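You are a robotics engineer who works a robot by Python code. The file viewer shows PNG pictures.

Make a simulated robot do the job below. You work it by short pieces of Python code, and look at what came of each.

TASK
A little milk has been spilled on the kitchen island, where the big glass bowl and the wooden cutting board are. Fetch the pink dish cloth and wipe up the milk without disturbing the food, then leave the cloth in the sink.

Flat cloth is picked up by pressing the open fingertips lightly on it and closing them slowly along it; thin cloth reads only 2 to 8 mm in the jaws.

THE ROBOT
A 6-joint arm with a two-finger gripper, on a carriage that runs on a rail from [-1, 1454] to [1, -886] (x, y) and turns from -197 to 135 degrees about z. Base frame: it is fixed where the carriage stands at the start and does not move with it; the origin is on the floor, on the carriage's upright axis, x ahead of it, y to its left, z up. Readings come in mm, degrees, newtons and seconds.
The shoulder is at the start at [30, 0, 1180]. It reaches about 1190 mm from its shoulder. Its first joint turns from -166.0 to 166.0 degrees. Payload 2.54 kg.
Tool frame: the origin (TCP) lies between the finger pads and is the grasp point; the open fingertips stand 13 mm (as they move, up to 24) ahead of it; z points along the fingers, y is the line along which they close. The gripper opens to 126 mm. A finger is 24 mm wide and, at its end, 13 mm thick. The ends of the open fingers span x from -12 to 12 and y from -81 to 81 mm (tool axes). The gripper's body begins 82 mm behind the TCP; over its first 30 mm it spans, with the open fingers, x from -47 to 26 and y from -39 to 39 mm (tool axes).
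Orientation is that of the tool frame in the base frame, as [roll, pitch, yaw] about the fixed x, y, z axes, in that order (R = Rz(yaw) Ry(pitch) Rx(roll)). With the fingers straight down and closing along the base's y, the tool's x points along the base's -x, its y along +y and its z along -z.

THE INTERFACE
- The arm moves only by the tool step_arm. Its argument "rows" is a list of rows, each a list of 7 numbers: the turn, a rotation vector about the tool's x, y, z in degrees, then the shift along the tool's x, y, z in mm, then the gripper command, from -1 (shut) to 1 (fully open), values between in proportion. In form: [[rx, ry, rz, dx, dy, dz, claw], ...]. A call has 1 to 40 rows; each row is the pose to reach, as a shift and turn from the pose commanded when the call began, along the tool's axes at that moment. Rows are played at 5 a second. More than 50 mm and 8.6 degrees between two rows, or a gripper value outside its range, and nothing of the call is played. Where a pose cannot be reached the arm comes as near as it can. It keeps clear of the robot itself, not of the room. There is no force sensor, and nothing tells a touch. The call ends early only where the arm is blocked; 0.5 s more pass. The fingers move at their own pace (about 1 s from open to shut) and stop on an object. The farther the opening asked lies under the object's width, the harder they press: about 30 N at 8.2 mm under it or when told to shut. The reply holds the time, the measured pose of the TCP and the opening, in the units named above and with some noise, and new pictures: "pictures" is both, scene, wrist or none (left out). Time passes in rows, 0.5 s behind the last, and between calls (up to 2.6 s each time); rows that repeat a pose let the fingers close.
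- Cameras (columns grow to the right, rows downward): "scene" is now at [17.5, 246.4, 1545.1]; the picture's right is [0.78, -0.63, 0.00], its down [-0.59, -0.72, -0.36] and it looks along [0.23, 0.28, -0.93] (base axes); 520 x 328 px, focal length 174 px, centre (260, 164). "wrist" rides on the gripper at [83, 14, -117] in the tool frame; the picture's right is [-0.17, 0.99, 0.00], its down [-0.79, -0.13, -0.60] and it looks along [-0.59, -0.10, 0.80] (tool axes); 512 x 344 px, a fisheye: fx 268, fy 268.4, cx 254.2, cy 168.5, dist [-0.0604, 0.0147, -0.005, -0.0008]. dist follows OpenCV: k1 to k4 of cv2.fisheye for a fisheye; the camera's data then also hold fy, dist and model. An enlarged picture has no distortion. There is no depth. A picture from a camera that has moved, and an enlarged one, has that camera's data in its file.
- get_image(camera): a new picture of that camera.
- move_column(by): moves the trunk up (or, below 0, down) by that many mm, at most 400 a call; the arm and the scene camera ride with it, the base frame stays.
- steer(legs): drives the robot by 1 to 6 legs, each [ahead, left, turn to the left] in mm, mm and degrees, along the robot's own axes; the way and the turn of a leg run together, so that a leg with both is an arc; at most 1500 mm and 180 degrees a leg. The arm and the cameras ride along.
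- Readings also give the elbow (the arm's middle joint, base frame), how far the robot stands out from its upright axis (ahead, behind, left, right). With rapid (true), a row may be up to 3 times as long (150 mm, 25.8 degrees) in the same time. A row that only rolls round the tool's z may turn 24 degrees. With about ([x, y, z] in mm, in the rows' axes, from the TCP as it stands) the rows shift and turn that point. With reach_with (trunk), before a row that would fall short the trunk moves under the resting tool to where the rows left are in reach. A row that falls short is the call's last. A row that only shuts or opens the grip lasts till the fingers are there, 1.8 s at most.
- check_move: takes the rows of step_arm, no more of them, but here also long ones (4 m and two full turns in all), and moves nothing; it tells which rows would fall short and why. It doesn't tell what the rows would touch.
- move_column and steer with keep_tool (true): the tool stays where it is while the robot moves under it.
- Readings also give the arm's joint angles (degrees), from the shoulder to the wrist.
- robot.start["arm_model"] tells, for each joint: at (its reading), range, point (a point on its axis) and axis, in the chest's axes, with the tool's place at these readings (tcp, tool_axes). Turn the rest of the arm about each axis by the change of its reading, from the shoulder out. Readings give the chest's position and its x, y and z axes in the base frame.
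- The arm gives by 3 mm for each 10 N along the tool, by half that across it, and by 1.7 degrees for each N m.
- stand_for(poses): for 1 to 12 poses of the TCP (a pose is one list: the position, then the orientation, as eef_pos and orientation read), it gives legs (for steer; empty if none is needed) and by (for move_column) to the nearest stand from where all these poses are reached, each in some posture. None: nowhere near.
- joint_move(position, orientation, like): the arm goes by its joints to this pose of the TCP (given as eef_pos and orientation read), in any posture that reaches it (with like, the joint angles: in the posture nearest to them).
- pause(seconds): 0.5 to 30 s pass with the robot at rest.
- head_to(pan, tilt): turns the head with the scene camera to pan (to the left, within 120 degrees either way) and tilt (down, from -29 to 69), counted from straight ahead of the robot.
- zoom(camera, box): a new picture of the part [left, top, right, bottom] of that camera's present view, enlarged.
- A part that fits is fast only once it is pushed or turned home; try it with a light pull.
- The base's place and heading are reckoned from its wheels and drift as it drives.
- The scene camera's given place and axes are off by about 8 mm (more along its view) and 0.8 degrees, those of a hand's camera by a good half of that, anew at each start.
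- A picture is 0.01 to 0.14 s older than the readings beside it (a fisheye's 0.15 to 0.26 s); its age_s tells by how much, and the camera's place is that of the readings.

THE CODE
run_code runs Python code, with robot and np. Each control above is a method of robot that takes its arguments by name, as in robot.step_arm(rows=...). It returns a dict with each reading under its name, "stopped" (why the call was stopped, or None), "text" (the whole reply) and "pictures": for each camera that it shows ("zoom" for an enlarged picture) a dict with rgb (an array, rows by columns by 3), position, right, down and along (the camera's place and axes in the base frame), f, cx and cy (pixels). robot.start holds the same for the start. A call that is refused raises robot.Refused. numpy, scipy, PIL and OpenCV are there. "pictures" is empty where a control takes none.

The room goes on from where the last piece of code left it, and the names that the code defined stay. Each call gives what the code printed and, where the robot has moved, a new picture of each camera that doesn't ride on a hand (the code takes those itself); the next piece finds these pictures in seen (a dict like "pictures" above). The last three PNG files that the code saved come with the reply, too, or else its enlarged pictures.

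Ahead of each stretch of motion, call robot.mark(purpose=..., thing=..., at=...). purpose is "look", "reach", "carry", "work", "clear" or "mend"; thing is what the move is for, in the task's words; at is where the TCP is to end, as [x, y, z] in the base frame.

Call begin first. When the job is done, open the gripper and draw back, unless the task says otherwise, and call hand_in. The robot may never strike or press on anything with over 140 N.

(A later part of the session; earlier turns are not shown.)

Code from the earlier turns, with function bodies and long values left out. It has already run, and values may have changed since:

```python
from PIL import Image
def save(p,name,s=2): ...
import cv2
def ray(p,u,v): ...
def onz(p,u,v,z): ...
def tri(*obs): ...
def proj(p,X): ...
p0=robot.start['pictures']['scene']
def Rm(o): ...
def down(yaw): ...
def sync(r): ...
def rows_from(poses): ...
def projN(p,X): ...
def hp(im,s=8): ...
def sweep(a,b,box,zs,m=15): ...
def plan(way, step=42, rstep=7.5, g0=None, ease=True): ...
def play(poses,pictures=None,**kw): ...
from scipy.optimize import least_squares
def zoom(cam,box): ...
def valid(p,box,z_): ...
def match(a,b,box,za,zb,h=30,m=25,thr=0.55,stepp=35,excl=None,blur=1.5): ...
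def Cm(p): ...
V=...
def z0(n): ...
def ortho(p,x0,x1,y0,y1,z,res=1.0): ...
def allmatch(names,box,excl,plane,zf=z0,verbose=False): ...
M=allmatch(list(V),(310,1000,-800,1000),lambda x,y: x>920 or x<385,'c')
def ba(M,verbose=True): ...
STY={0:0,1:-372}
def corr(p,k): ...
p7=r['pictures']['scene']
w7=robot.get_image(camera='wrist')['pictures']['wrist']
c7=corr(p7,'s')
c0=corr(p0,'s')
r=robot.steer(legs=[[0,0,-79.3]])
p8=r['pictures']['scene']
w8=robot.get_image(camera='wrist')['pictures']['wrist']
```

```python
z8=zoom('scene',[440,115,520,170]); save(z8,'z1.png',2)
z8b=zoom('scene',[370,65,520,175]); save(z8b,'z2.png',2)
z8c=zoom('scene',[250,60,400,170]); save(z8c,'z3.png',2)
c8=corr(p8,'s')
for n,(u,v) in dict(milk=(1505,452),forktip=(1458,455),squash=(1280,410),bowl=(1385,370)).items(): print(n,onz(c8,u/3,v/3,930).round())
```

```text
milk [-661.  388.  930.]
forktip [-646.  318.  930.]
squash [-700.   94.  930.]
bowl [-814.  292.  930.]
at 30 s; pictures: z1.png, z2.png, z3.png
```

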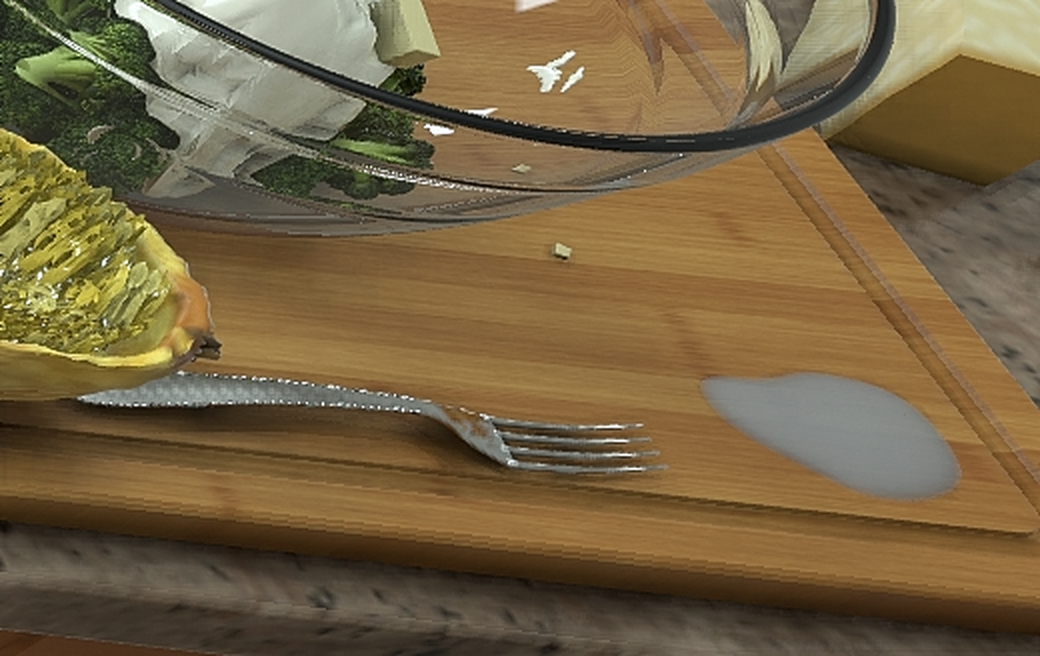

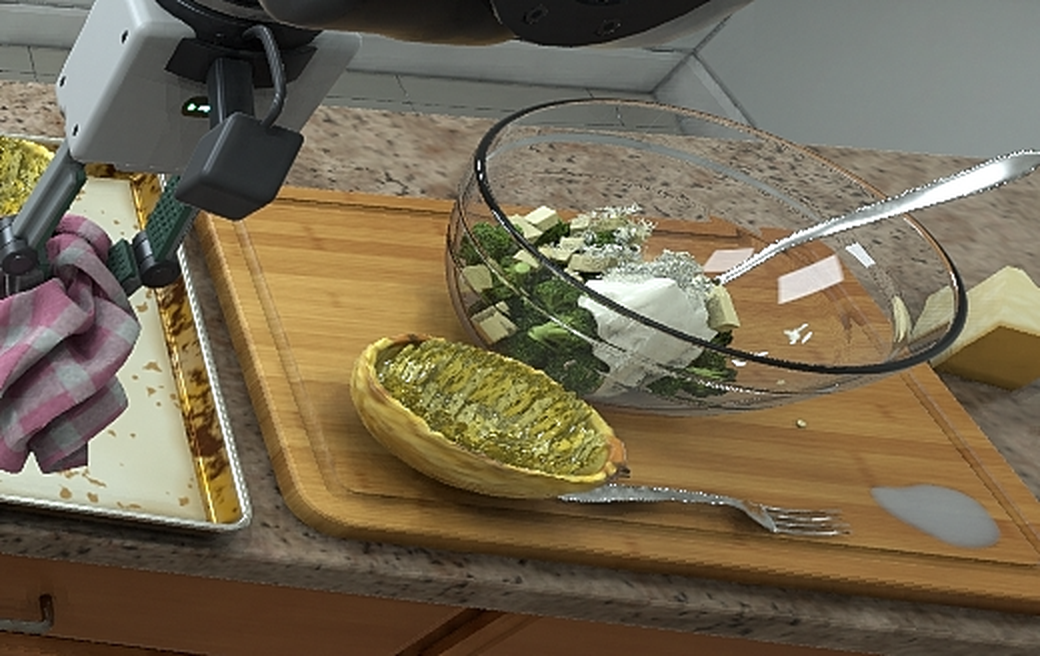

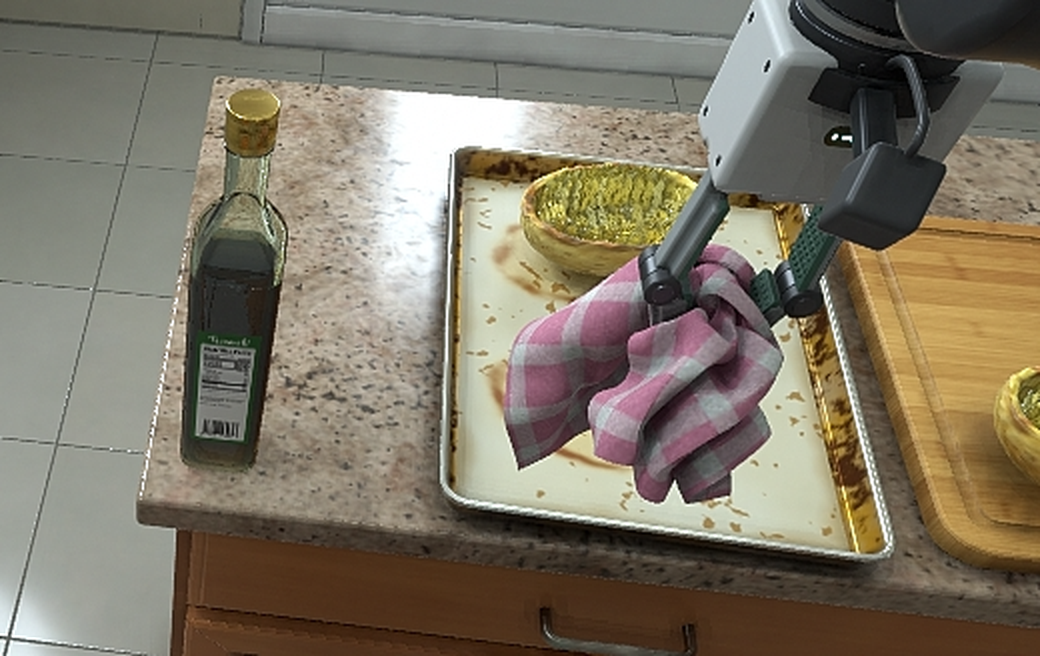

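```python
robot.mark(purpose="carry",thing="pink dish cloth",at=[-478,130,1200])
r=robot.steer(legs=[[0,-500,0]])
print(r['text']); sync(r)
p9=r['pictures']['scene']; save(p9,'s.png',3)
w9=robot.get_image(camera='wrist')['pictures']['wrist']; save(w9,'w9.png',2)
z9=zoom('scene',[350,80,480,175]); save(z9,'z1.png',2)
```

```text
time: 33.0
eef_pos: [-478.5, 114.2, 1200.1]
orientation: [180.0, -0.2, 0.3]
gripper_width: 2.7
joint angles: [0.0, -2.1, 0.0, 117.6, 0.0, 90.2, 0.0]
elbow: [-14.5, 118.4, 1629.9]
trunk travel left (down, up): [-400.0, 90.0]
robot x, y, heading: [-1.1, 116.2, -179.7]
stands out: [526.0, 238.0, 1234.0, 1567.0]
chest position: [-0.5, 118.3, 1179.7]
chest axes: [[-1.0, -0.0054, 0.0], [0.0054, -1.0, 0.0002], [0.0, 0.0002, 1.0]]
head pan, tilt: [8.0, 57.6]
at 34 s; pictures: scene, s.png, w9.png, z1.png
```

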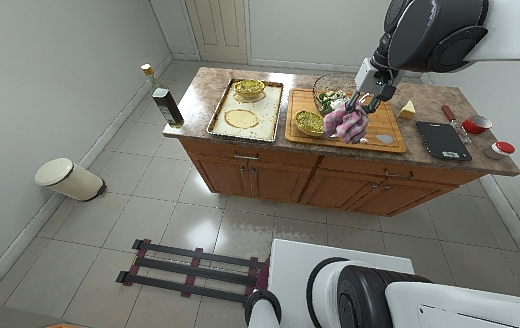

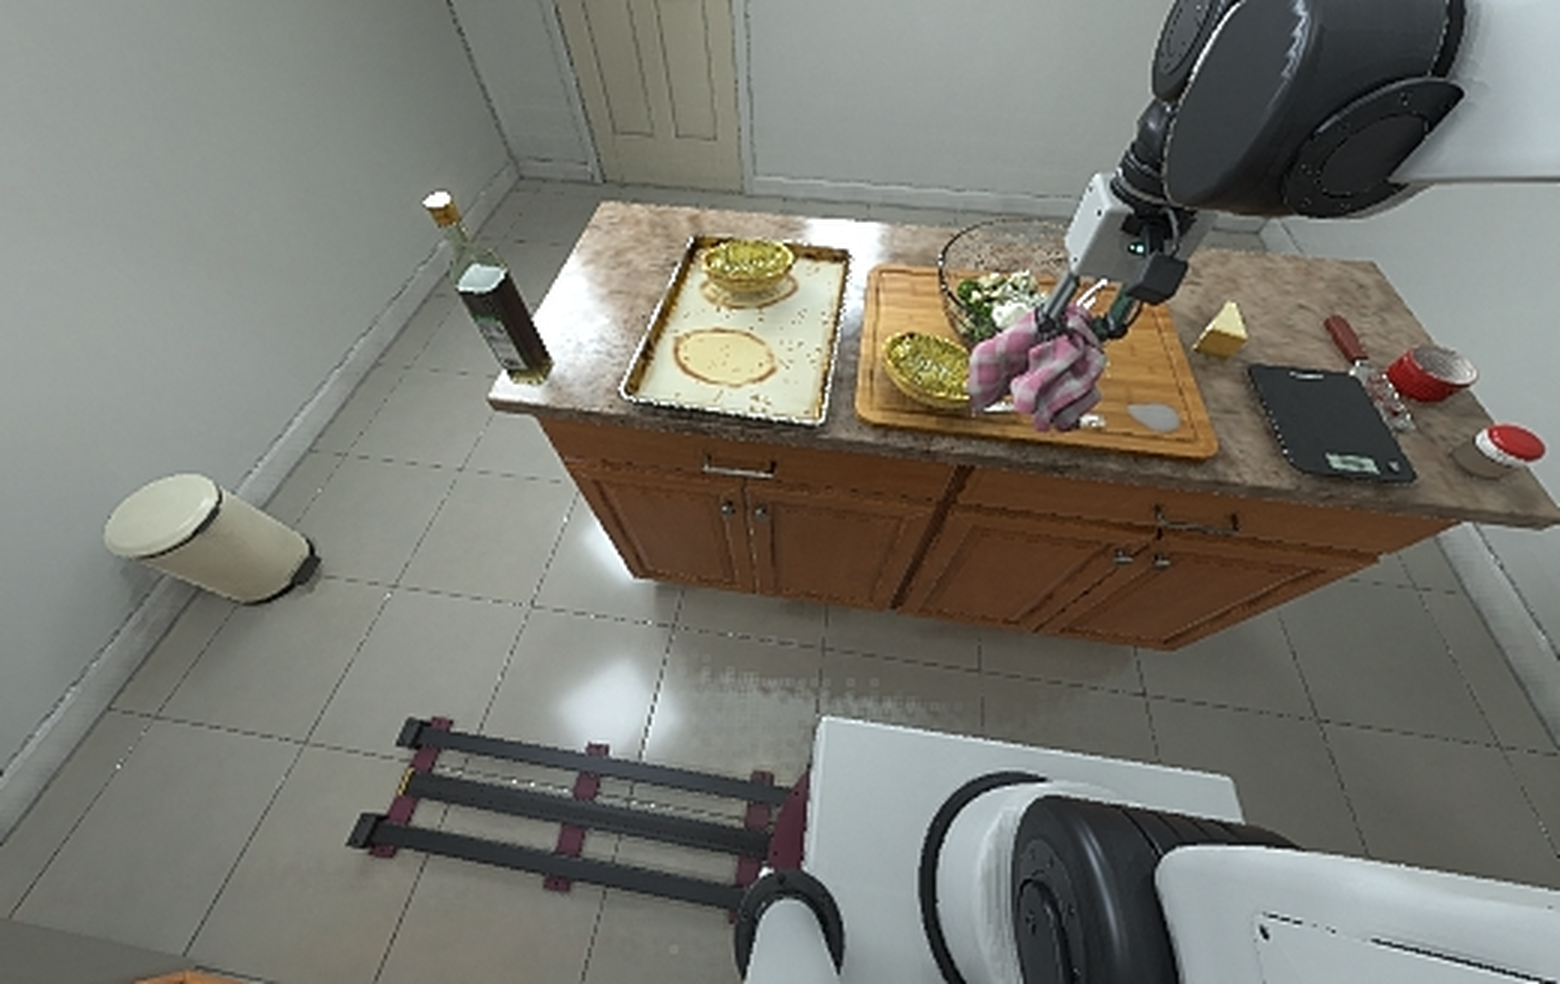

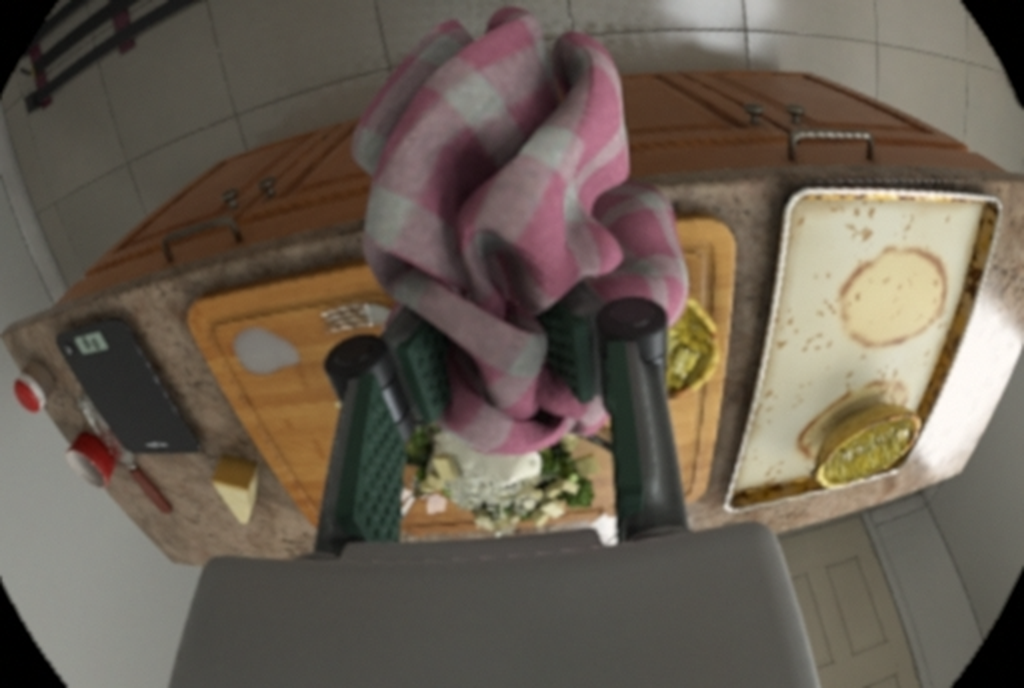

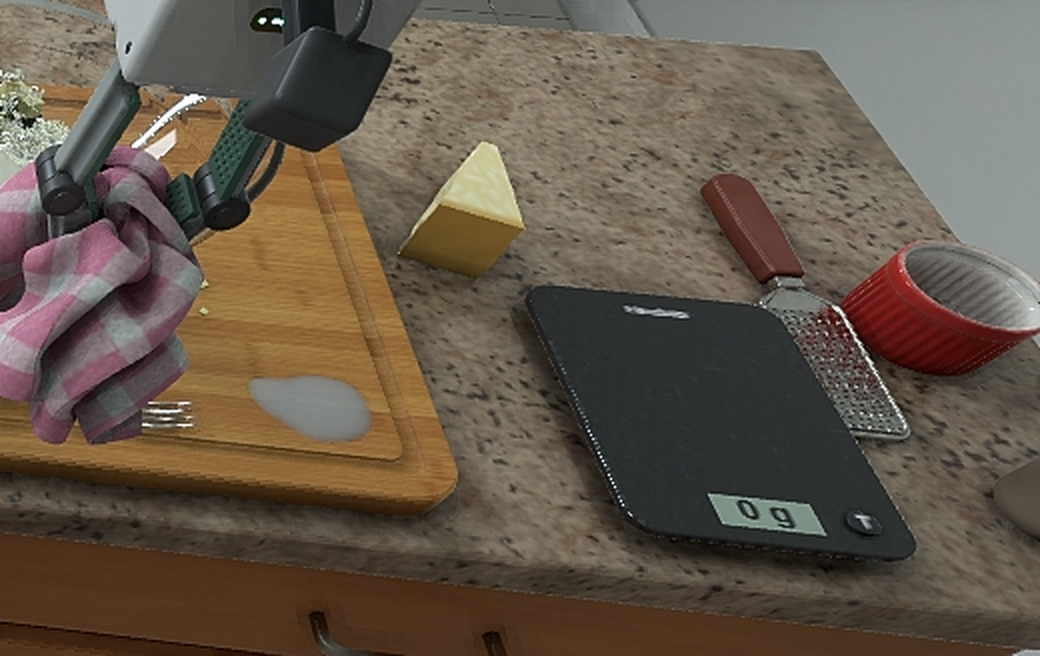

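```python
z9b=zoom('scene',[355,110,415,160]); save(z9b,'z1.png',2)
zw9=zoom('wrist',[85,120,205,240]); save(zw9,'z2.png',2)
z9c=zoom('scene',[295,60,395,150]); save(z9c,'z3.png',2)
z9d=zoom('scene',[180,60,300,150]); zw9b=zoom('wrist',[340,70,510,270]); zw9c=zoom('wrist',[0,140,170,300])
```

```text
at 34 s; pictures: z1.png, z2.png, z3.png
```

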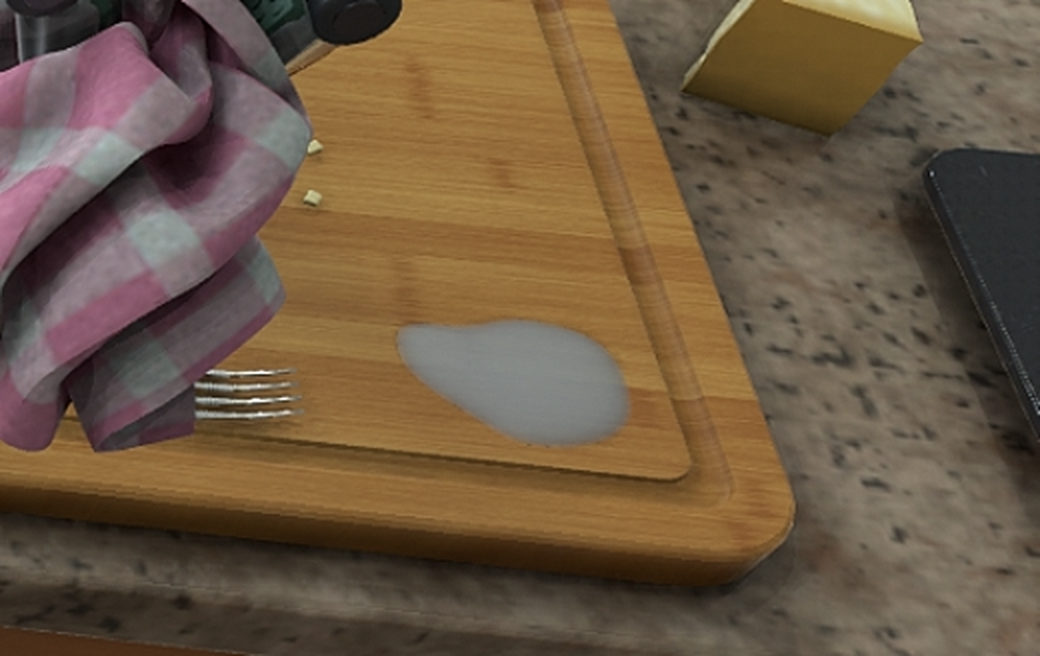

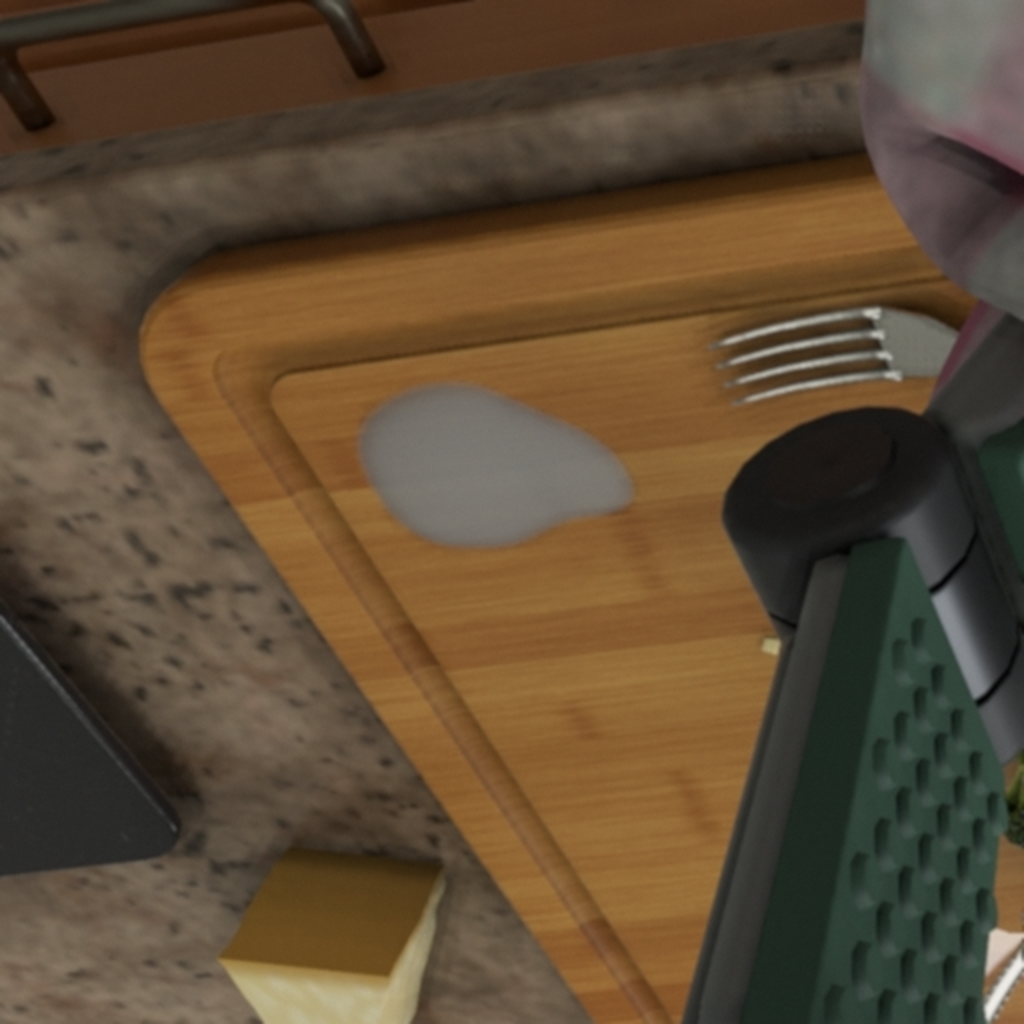

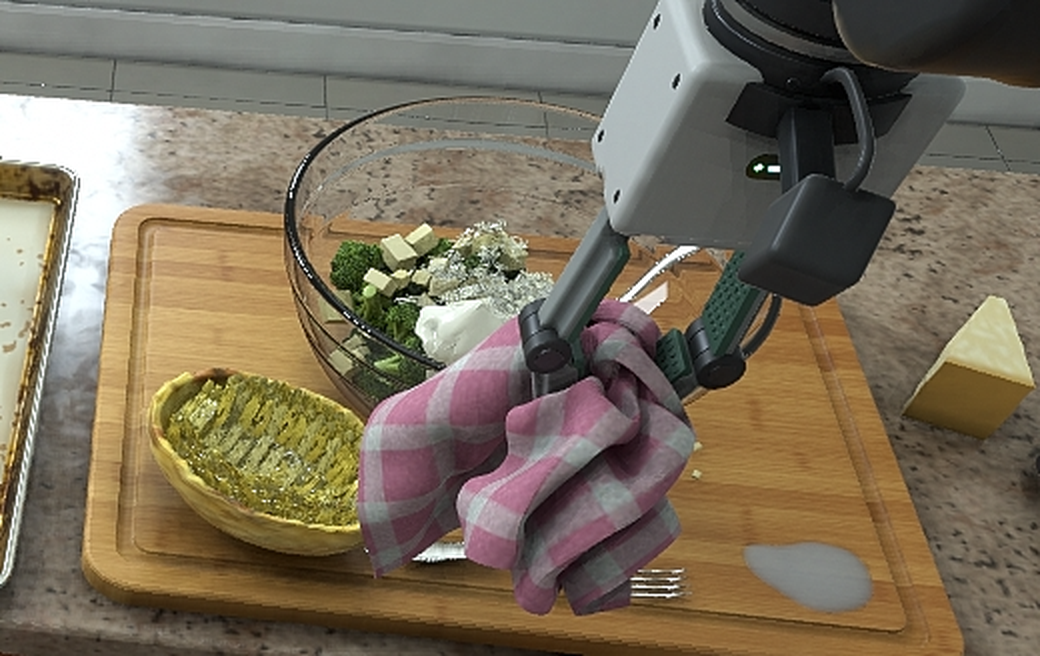

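```python
a,b,c=corr(z8,'s'),corr(z9b,'s'),corr(zw9,'w')
pts=dict(milktip=((701,385),(398,338),(633,492)),tine1=((668,467),(303,412),(710,348)),tine4=((643,425),(297,370),(733,403)),
 groove=((1030,532),(686,476),(278,378)),crumb=((562,251),(312,198),(770,647)),cheeseL=((826,139),(682,90),(443,868)),cheeseR=((985,185),(830,134),(290,850)))
for n,(A,B,C) in pts.items():
    A=(a,A[0]/2,A[1]/2);B=(b,B[0]/2,B[1]/2);C=(c,C[0]/2,C[1]/2)
    print(n,'s-s',tri(A,B),'s-w',tri(B,C),'8-w',tri(A,C))
# bowl rim: fit a level circle to the rim in two views
a2,b2=corr(z8b,'s'),corr(z9c,'s')
rimA=[(478,165),(500,120),(560,100),(620,99),(720,117),(820,160),(900,213),(962,295),(940,350),(860,370),(760,360),(660,328),(560,272),(495,212)]
rimB=[(290,215),(305,165),(360,118),(460,97),(560,108),(305,270),(350,318),(410,355),(778,305),(765,338)]
def rr(x):
    return [np.linalg.norm(onz(p,u/2,v/2,x[2])[:2]-x[:2])-x[3] for p,L in ((a2,rimA),(b2,rimB)) for u,v in L]
s=least_squares(rr,[-850,230,1050,150]); print('bowl',s.x.round(),np.round(s.fun,1))
def grid(im,box,res,st=50):
    x0,x1,y0,y1=box; im=im.copy()
    for x in range(int(np.ceil(x0/st))*st,x1,st):
        cv2.putText(im,str(x),(0,int((x1-x)/res)),0,0.45,(255,255,0)); cv2.line(im,(0,int((x1-x)/res)),(im.shape[1],int((x1-x)/res)),(255,255,0),1)
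    for y in range(int(np.ceil(y0/st))*st,y1,st):
        cv2.putText(im,str(y),(int((y1-y)/res),im.shape[0]-5),0,0.45,(255,255,0)); cv2.line(im,(int((y1-y)/res),0),(int((y1-y)/res),im.shape[0]),(255,255,0),1)
    return im
box=(-900,-520,150,640)
Image.fromarray(np.hstack([grid(ortho(corr(q,k),*box,932,0.6),box,0.6) for q,k in ((z9,'s'),(z8b,'s'))])).save('o.png')
```

```text
milktip s-s (array([-677.2,  356.7,  927.4]), [1.4, 1.4]) s-w (array([-677.9,  355.8,  924.3]), [2.1, 2.1]) 8-w (array([-670.8,  346.3,  935.1]), [0.5, 0.5])
tine1 s-s (array([-625.8,  309.7,  938.2]), [0.4, 0.4]) s-w (array([-623.7,  305.9,  939.9]), [2.2, 2.2]) 8-w (array([-621.1,  301.3,  944.2]), [0.3, 0.3])
tine4 s-s (array([-645. ,  311.1,  938. ]), [0.4, 0.4]) s-w (array([-639.4,  304.7,  943.4]), [2.4, 2.4]) 8-w (array([-638.9,  301.4,  944.8]), [0.0, 0.0])
groove s-s (array([-627.8,  443.4,  923.9]), [0.2, 0.2]) s-w (array([-622.3,  435.7,  928.3]), [3.1, 3.1]) 8-w (array([-618.4,  427. ,  933.7]), [0.2, 0.2])
crumb s-s (array([-739.7,  336.8,  929.8]), [0.4, 0.4]) s-w (array([-735.6,  332.2,  933.2]), [1.9, 1.9]) 8-w (array([-734.2,  329. ,  935.2]), [0.0, 0.0])
cheeseL s-s (array([-844.3,  506.4,  909.3]), [0.5, 0.5]) s-w (array([-862.4,  519.8,  892.5]), [1.4, 1.4]) 8-w (array([-835.7,  494.3,  916.5]), [0.4, 0.4])
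cheeseR s-s (array([-826.8,  557. ,  908.8]), [0.1, 0.1]) s-w (array([-839.7,  567.6,  896.4]), [1.4, 1.4]) 8-w (array([-817.7,  543.5,  916.4]), [0.1, 0.1])
bowl [-804.  186. 1052.  147.] [-0.4  0.9  1.1  1.6  3.3 -1.7 -2.7  0.   0.8 -0.2 -0.4 -1.  -2.3  0.1
 -1.1 -2.3 -0.1  0.2 -2.   1.9  1.8  1.3 -0.2  1.6]
at 34 s; pictures: o.png
```

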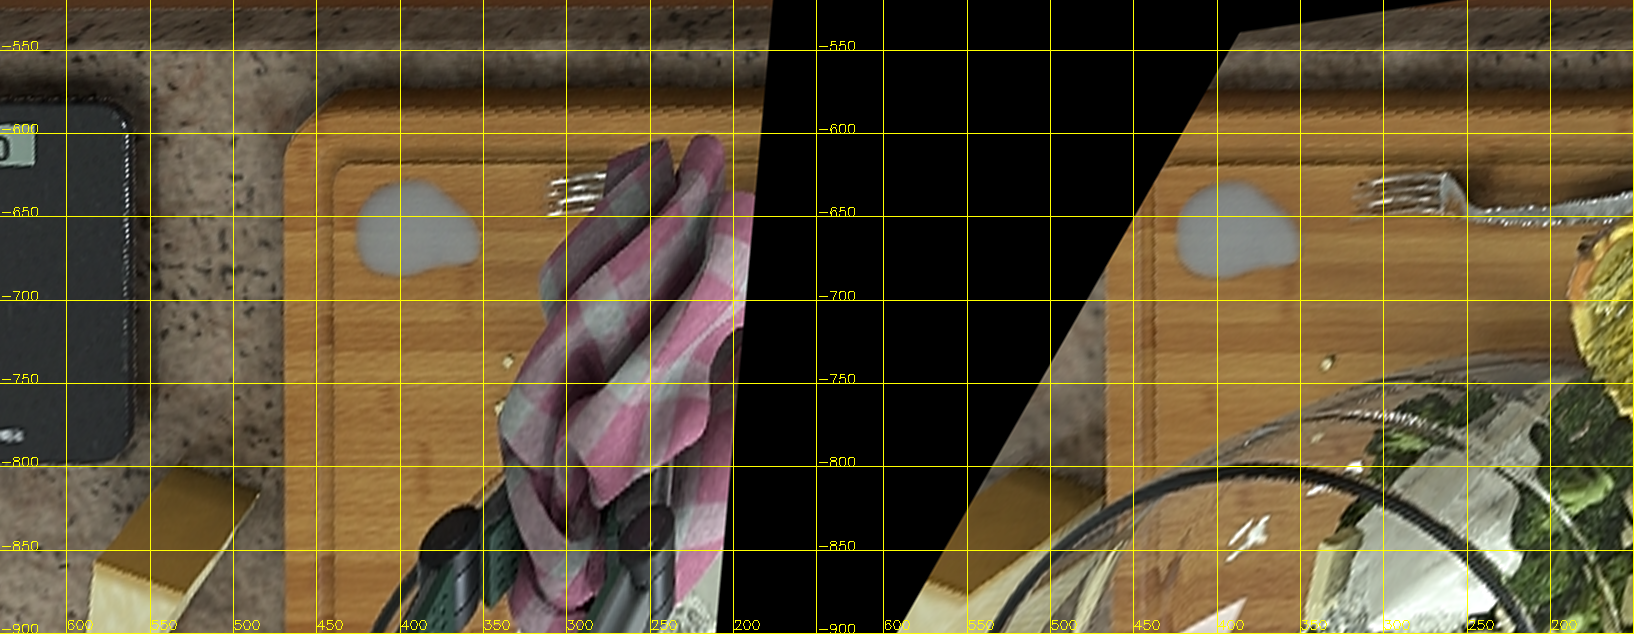

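```python
print('spoon end',tri((corr(p8,'s'),1558/3,274/3),(corr(w8,'w'),55/2,547/2)))
print('spoon mid',tri((corr(z8b,'s'),720/2,280/2),(corr(w8,'w'),113/2,497/2)))
o,d=ray(corr(z9c,'s'),378/2,575/2)
P=np.array(r['eef_pos']); Rt=Rm(r['orientation'])
for t in range(540,760,30):
    q=Rt.inv().apply(o+d*t-P); print(t,q.round(),round(np.linalg.norm(q-[0,0,20])),(proj(corr(w9,'w'),o+d*t)*2).round())
for n,A,B in (('lobe tip',(535,610),(515,12)),('lobe l',(465,505),(575,40)),('cross',(588,453),(490,100)),('cross2',(510,465),(555,148)),('right',(680,520),(357,150))):
    X,e=tri((corr(z9c,'s'),A[0]/2,A[1]/2),(corr(w9,'w'),B[0]/2,B[1]/2)); print(n,Rt.inv().apply(X-P).round(),e)
save(zoom('scene',[312,92,378,150]),'z1.png',2); save(zoom('wrist',[160,0,360,240]),'z2.png',2)
```

```text
spoon end (array([-841.5,  373.2, 1095.3]), [0.3, 0.3])
spoon mid (array([-843. ,  280.8,  978.2]), [2.0, 2.0])
540 [69. 74. 38.] 102 [702.  17.]
570 [49. 66. 60.] 91 [665.  69.]
600 [30. 58. 81.] 90 [635. 111.]
630 [ 10.  51. 103.] 97 [611. 146.]
660 [ -9.  43. 124.] 113 [591. 174.]
690 [-29.  35. 146.] 134 [575. 197.]
720 [-49.  28. 167.] 157 [562. 216.]
750 [-68.  20. 188.] 183 [550. 233.]
lobe tip [76. 17. 39.] [2.8, 2.8]
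lobe l [61. 41. 11.] [10.4, 10.4]
cross [ 58.  15. -22.] [3.9, 3.9]
cross2 [36. 27.  9.] [5.2, 5.2]
right [ 48. -29.  13.] [2.4, 2.4]
at 34 s; pictures: z1.png, z2.png
```

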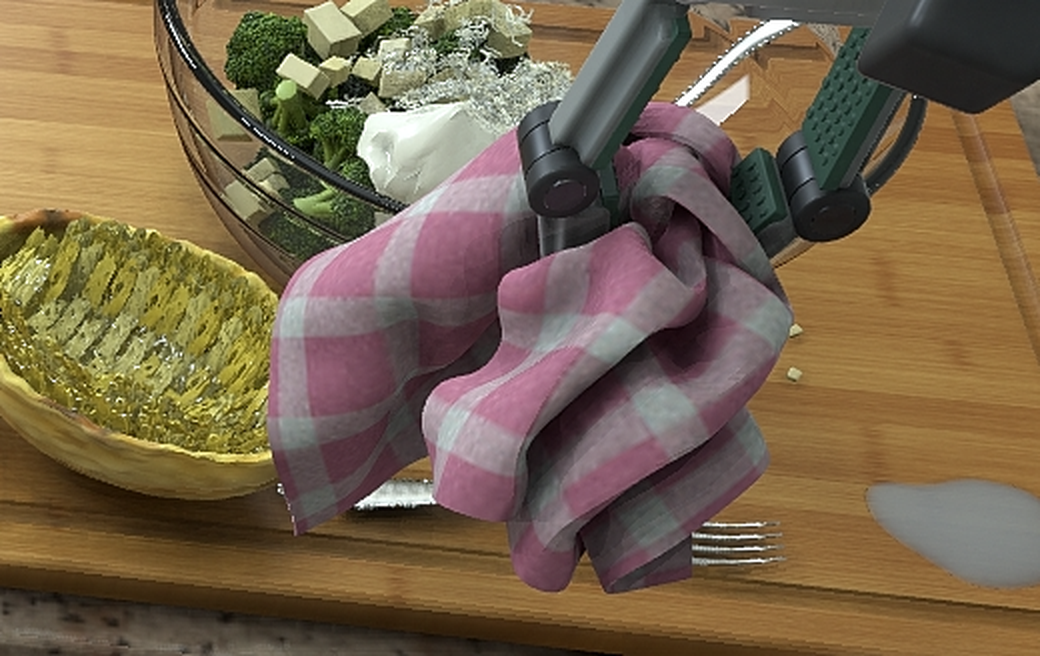

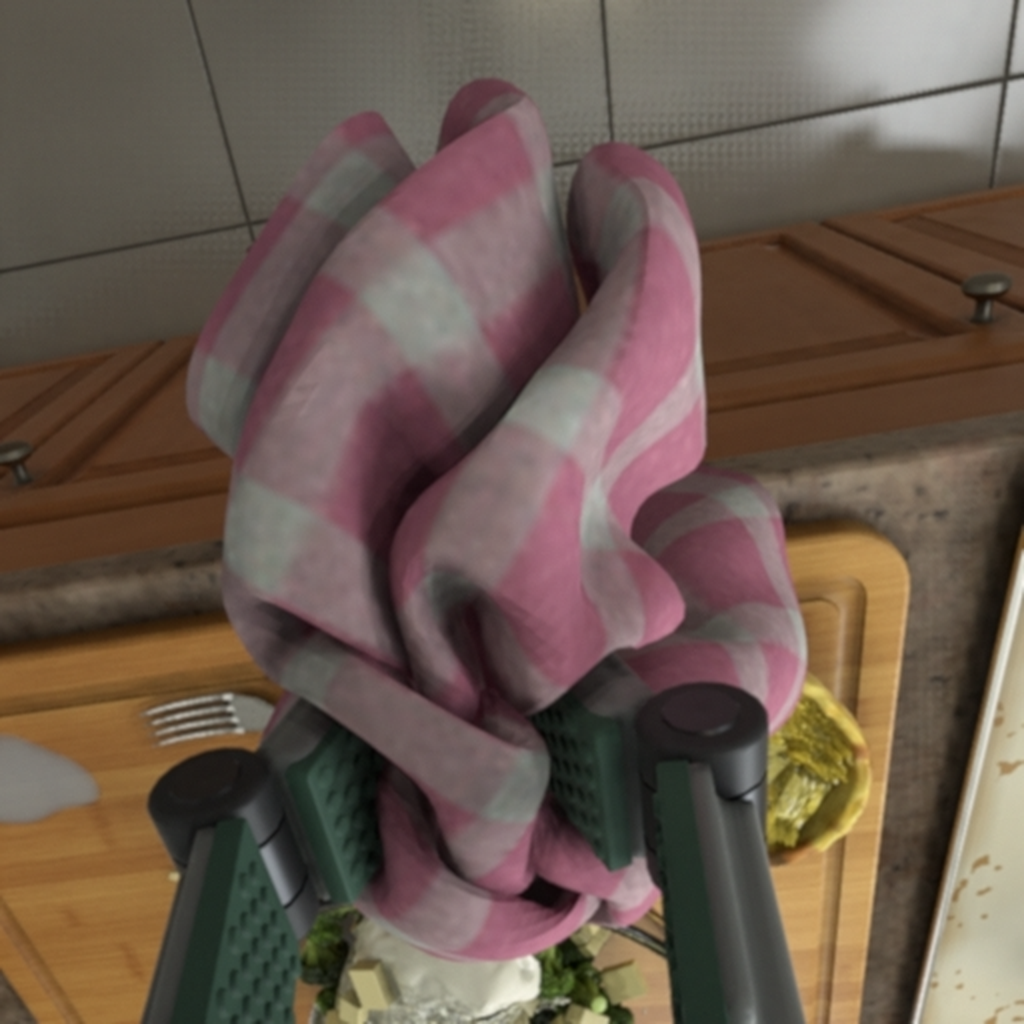

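```python
robot.mark(purpose="carry",thing="pink dish cloth to the spilled milk",at=[-652,462,1088])
poses=plan([([-540,320,1165],down(50),-1),([-652,462,1088],down(90),-1)],step=36,rstep=7)
print(len(poses),robot.check_move(rows=rows_from(poses))['text'])
r=play(poses,pictures='none')
w10=robot.get_image(camera='wrist')['pictures']['wrist']; save(w10,'w.png',2)
z10=zoom('scene',[355,70,475,165]); save(z10,'z1.png',2)
z10b=zoom('scene',[300,65,400,160]); save(z10b,'z2.png',2)
```

```text
14 every row is in reach
cmd [-652.  462. 1088.] got [-653.4, 464.0, 1087.7] [179.9, -0.3, 89.7] grip 3.3 t 37.5 joints [29.3, 35.9, 0.0, 122.0, -0.3, 90.0, -118.6]
at 38 s; pictures: scene, w.png, z1.png, z2.png
```

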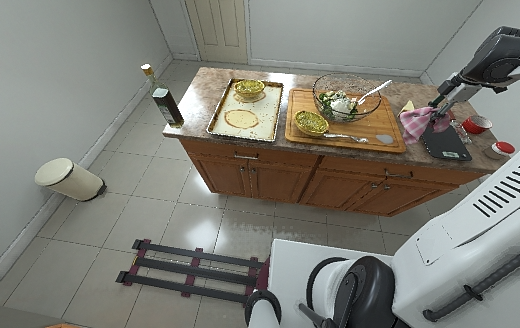

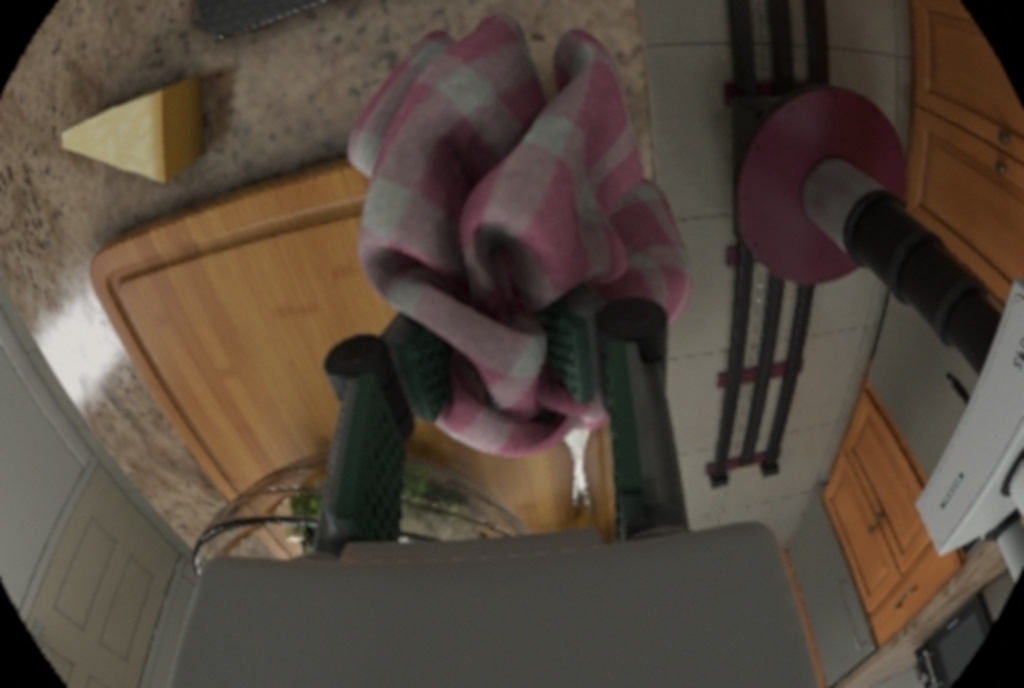

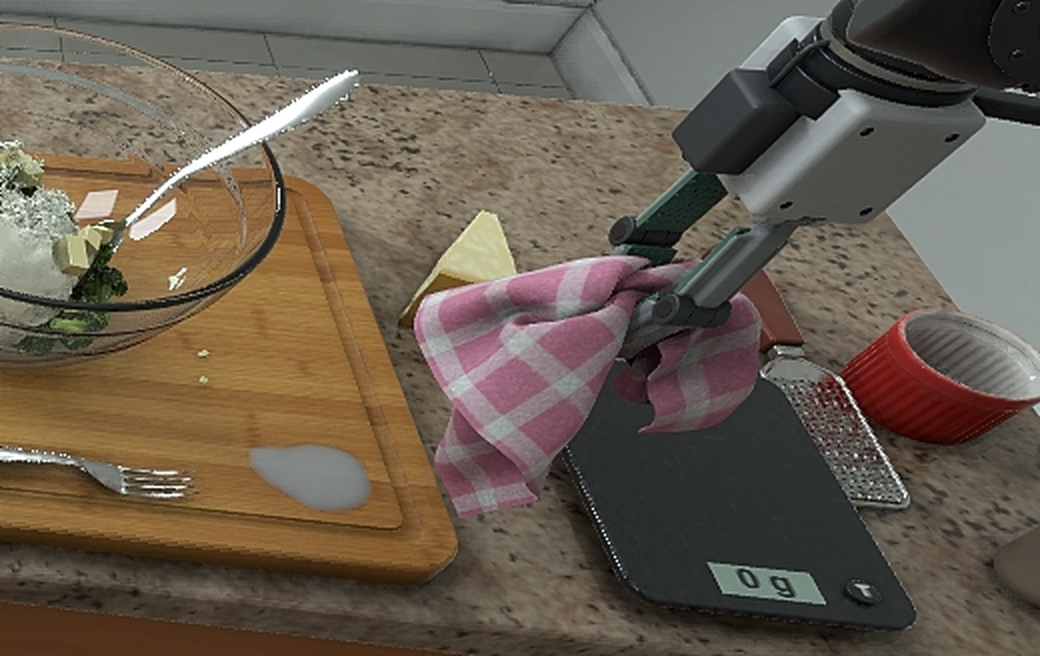

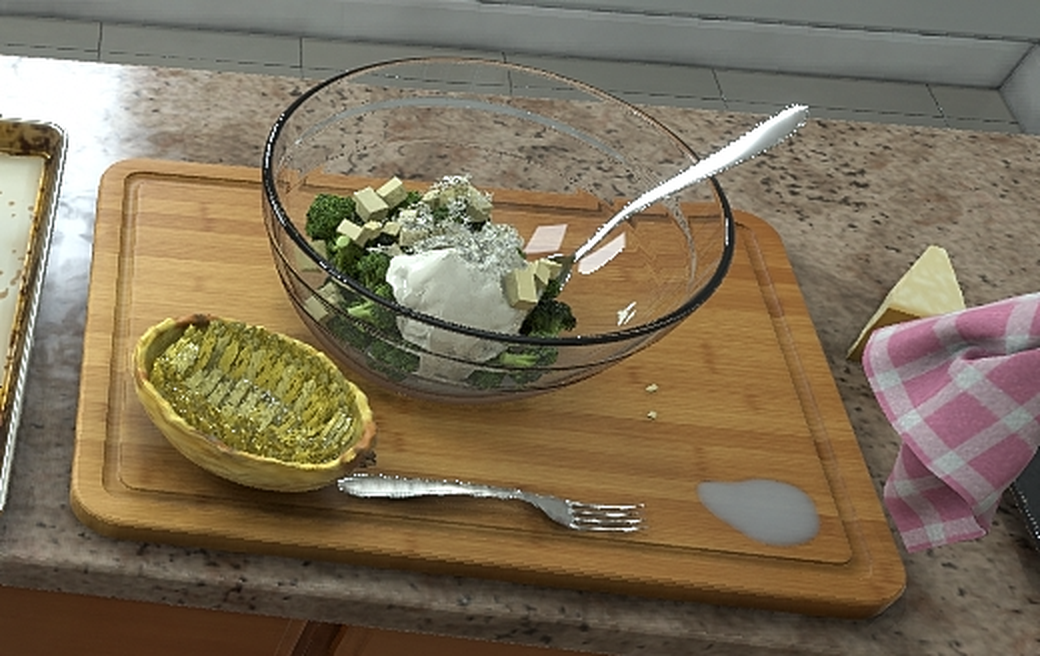

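```python
def intool(p,P,Rt):
    q=dict(p); q['position']=Rt.inv().apply(np.array(p['position'])-P)
    for k in ('right','down','along'): q[k]=Rt.inv().apply(p[k])
    return q
P9,R9=P,Rt
P10=np.array(r['eef_pos']);R10=Rm(r['orientation'])
t9=intool(corr(z9c,'s'),P9,R9); t10=intool(corr(z10,'s'),P10,R10); tw=intool(corr(w10,'w'),P10,R10)
print('corner',tri((t9,378/2,575/2),(t10,458/2,517/2)), tri((t9,378/2,575/2),(t10,537/2,500/2)))
for n,(u,v) in dict(bulge=(415,320),top=(520,280),c1=(458,517),c2=(537,500),mid=(500,420),lobe=(640,430)).items():
    o,d=ray(t10,u/2,v/2); print(n,[ (o+d*t).round().tolist() for t in (860,900,940,980)])
print('cheeseR',tri((corr(z9b,'s'),830/2,134/2),(corr(w10,'w'),203/2,80/2)),'cheese tip',tri((corr(z10,'s'),486/2,211/2),(corr(w10,'w'),62/2,140/2),(corr(w9,'w'),246/2,522/2)))
V.update({'w9':(w9,'w','w9',2),'zw9':(zw9,'w','w9',2),'zw9c':(zw9c,'w','w9',2),'w10':(w10,'w','w10',2),'z9':(z9,'s','p9',2),'z9b':(z9b,'s','p9',2),'z10':(z10,'s','p10',2)})
zw10=zoom('wrist',[0,0,200,200]); V['zw10']=(zw10,'w','w10',2); save(zw10,'z1.png',2)
STY[2]=118
Mi=[]
for a_,b_ in (('zw10','z9'),('zw10','zw9c'),('zw10','zw9'),('zw9c','z9'),('zw9','z9b'),('zw10','z9b')):
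    mm=match(V[a_][0],V[b_][0],(-1250,-520,420,900),910,z0(b_),h=14,m=18,stepp=10,thr=0.6)
    if mm:
        d=np.array([x[1]-x[0] for x in mm]); md=np.median(d,0); k=np.linalg.norm(d-md,axis=1)<7; print(a_,b_,len(mm),k.sum(),md.round(1),d[k].std(0).round(1))
        Mi.append((a_,b_,np.array([x[0] for x in mm])[k],np.array([x[1] for x in mm])[k],'i'))
Xi=ba(M+Mi)
```

```text
corner (array([-13.2,  42.2, 129.2]), [1.1, 1.1]) (array([ 10.8,  50.3, 101.4]), [0.7, 0.7])
bulge [[-115.0, 24.0, 1.0], [-94.0, -3.0, 23.0], [-74.0, -30.0, 44.0], [-53.0, -57.0, 66.0]]
top [[-83.0, 24.0, -31.0], [-61.0, -3.0, -11.0], [-39.0, -30.0, 10.0], [-17.0, -56.0, 30.0]]
c1 [[-77.0, 109.0, 59.0], [-55.0, 87.0, 83.0], [-33.0, 64.0, 108.0], [-11.0, 41.0, 132.0]]
c2 [[-53.0, 111.0, 38.0], [-30.0, 89.0, 61.0], [-6.0, 66.0, 84.0], [17.0, 43.0, 107.0]]
mid [[-73.0, 74.0, 19.0], [-51.0, 50.0, 42.0], [-28.0, 25.0, 64.0], [-6.0, 1.0, 87.0]]
lobe [[-29.0, 96.0, -4.0], [-4.0, 73.0, 18.0], [20.0, 50.0, 39.0], [44.0, 26.0, 60.0]]
cheeseR (array([-820.1,  551.4,  914.1]), [0.1, 0.1]) cheese tip (array([-928.3,  562.4,  948.5]), [3.2, 0.7, 2.7])
zw10 z9 307 303 [-4.1 13.9 10. ] [1.6 1.5 0. ]
zw10 zw9c 325 315 [0.3 4.2 0. ] [1.8 1.6 0. ]
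zw10 zw9 65 64 [2.6 2.6 0. ] [0.9 1.7 0. ]
zw9c z9 811 788 [-4.1  9.8 10. ] [1.1 1.2 0. ]
zw9 z9b 117 117 [-4.6  9.2 10. ] [0.3 0.3 0. ]
zw10 z9b 46 44 [-0.9  9.8 10. ] [1.1 1.4 0. ]
scene [-1.1   1.73 13.17 -0.24 -0.23  0.06] [1.58 2.38 4.58 0.05 0.07 0.09]
wrist [ 3.28  4.57  3.64  0.49  0.   -0.03] [1.06 2.62 4.18 0.06 0.07 0.09]
stands [ 0.03 -0.86  0.   -0.03  0.86 -0.01  0.    0.    0.  ]
planes ['c', 'i'] [907.2 909.9] [4.8 4.5] rms 0.3
at 38 s; pictures: z1.png
```

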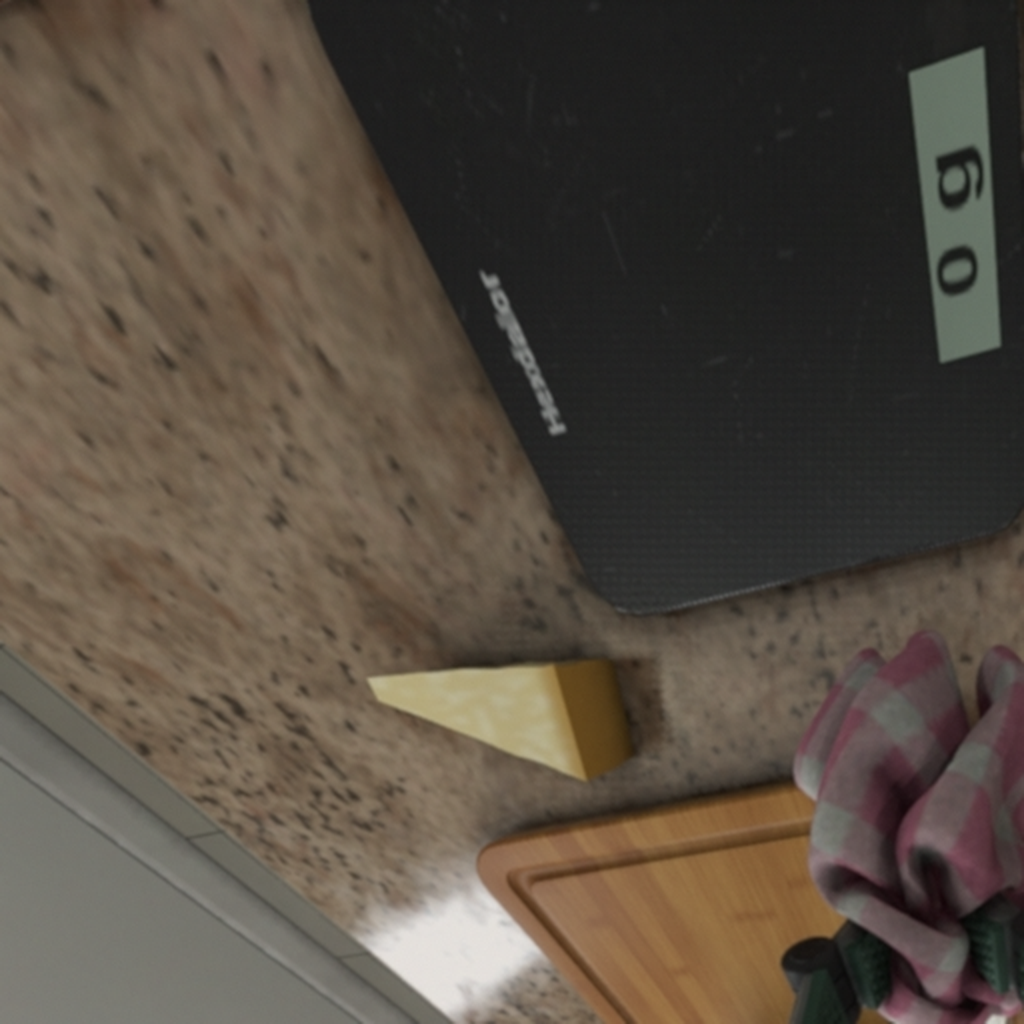

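```python
robot.mark(purpose="work",thing="spilled milk",at=[-658,420,960])
poses=plan([([-656,452,1020],down(90),-1),([-658,438,978],down(90),-1),([-658,420,960],down(90),-1)],step=17)
r=play(poses,pictures='none')
def look(box=[350,85,440,160]):
    global wl,zl
    wl=robot.get_image(camera='wrist')['pictures']['wrist']; save(wl,'w.png',2)
    zl=zoom('scene',box); save(zl,'z1.png',2)
look()
```

```text
cmd [-658.  420.  960.] got [-659.0, 422.1, 959.9] [179.8, 0.1, 90.1] grip 3.3 t 40.5 joints [26.1, 44.9, 0.0, 136.7, 0.0, 90.2, -115.8]
at 41 s; pictures: scene, w.png, z1.png
```

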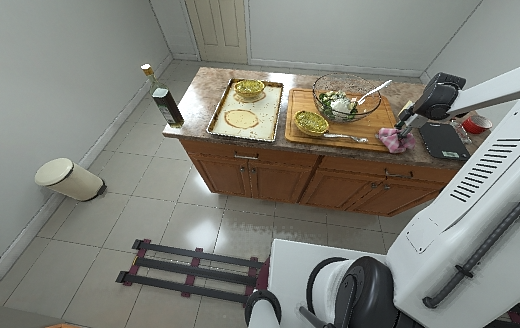

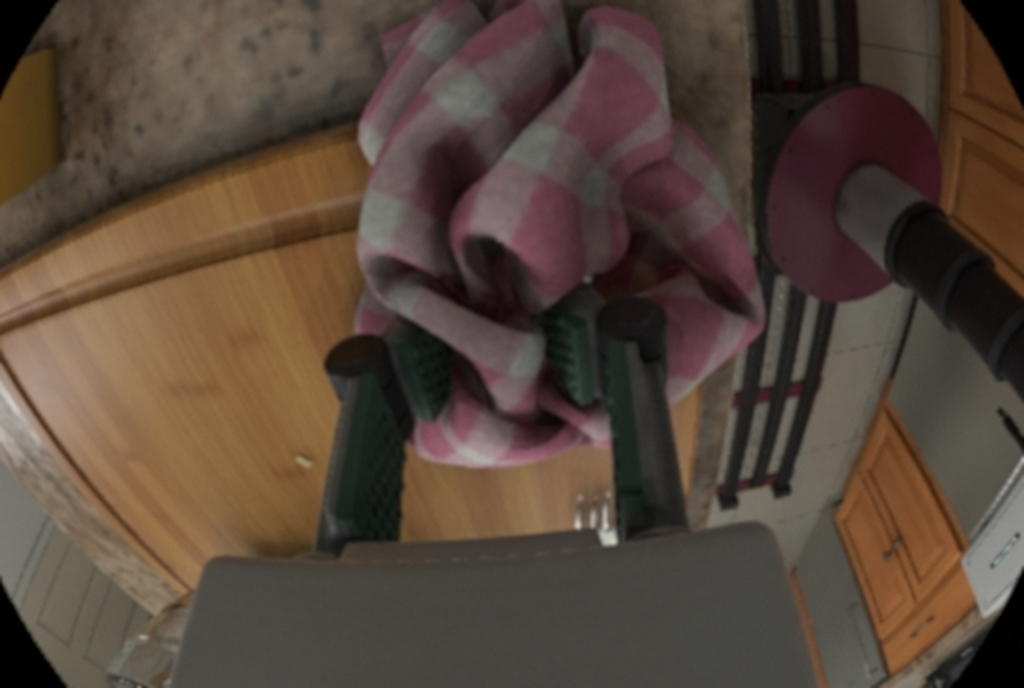

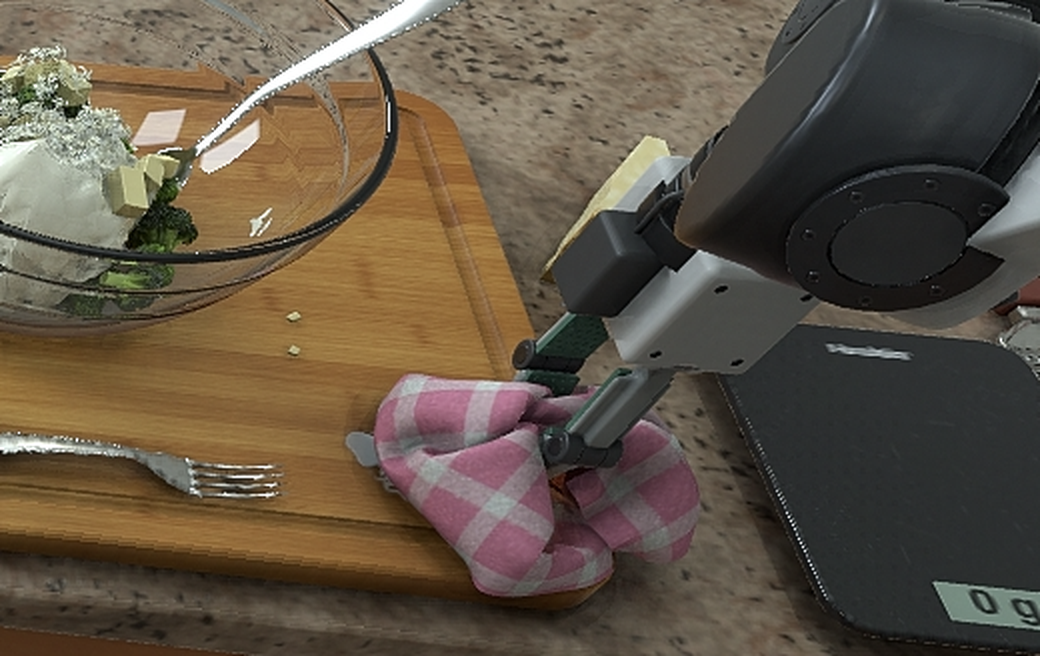

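```python
robot.mark(purpose="work",thing="spilled milk",at=[-668,388,954])
poses=plan([([-658,412,955],down(90),-1),([-662,400,954],down(90),-1),([-668,388,954],down(90),-1)],step=6)
r=play(poses,pictures='none')
look([350,95,420,160])
```

```text
cmd [-668.  388.  954.] got [-666.4, 389.7, 956.2] [179.8, 0.2, 90.0] grip 3.3 t 42.5 joints [23.4, 44.9, 0.0, 137.6, 0.0, 90.2, -113.1]
at 43 s; pictures: scene, w.png, z1.png
```

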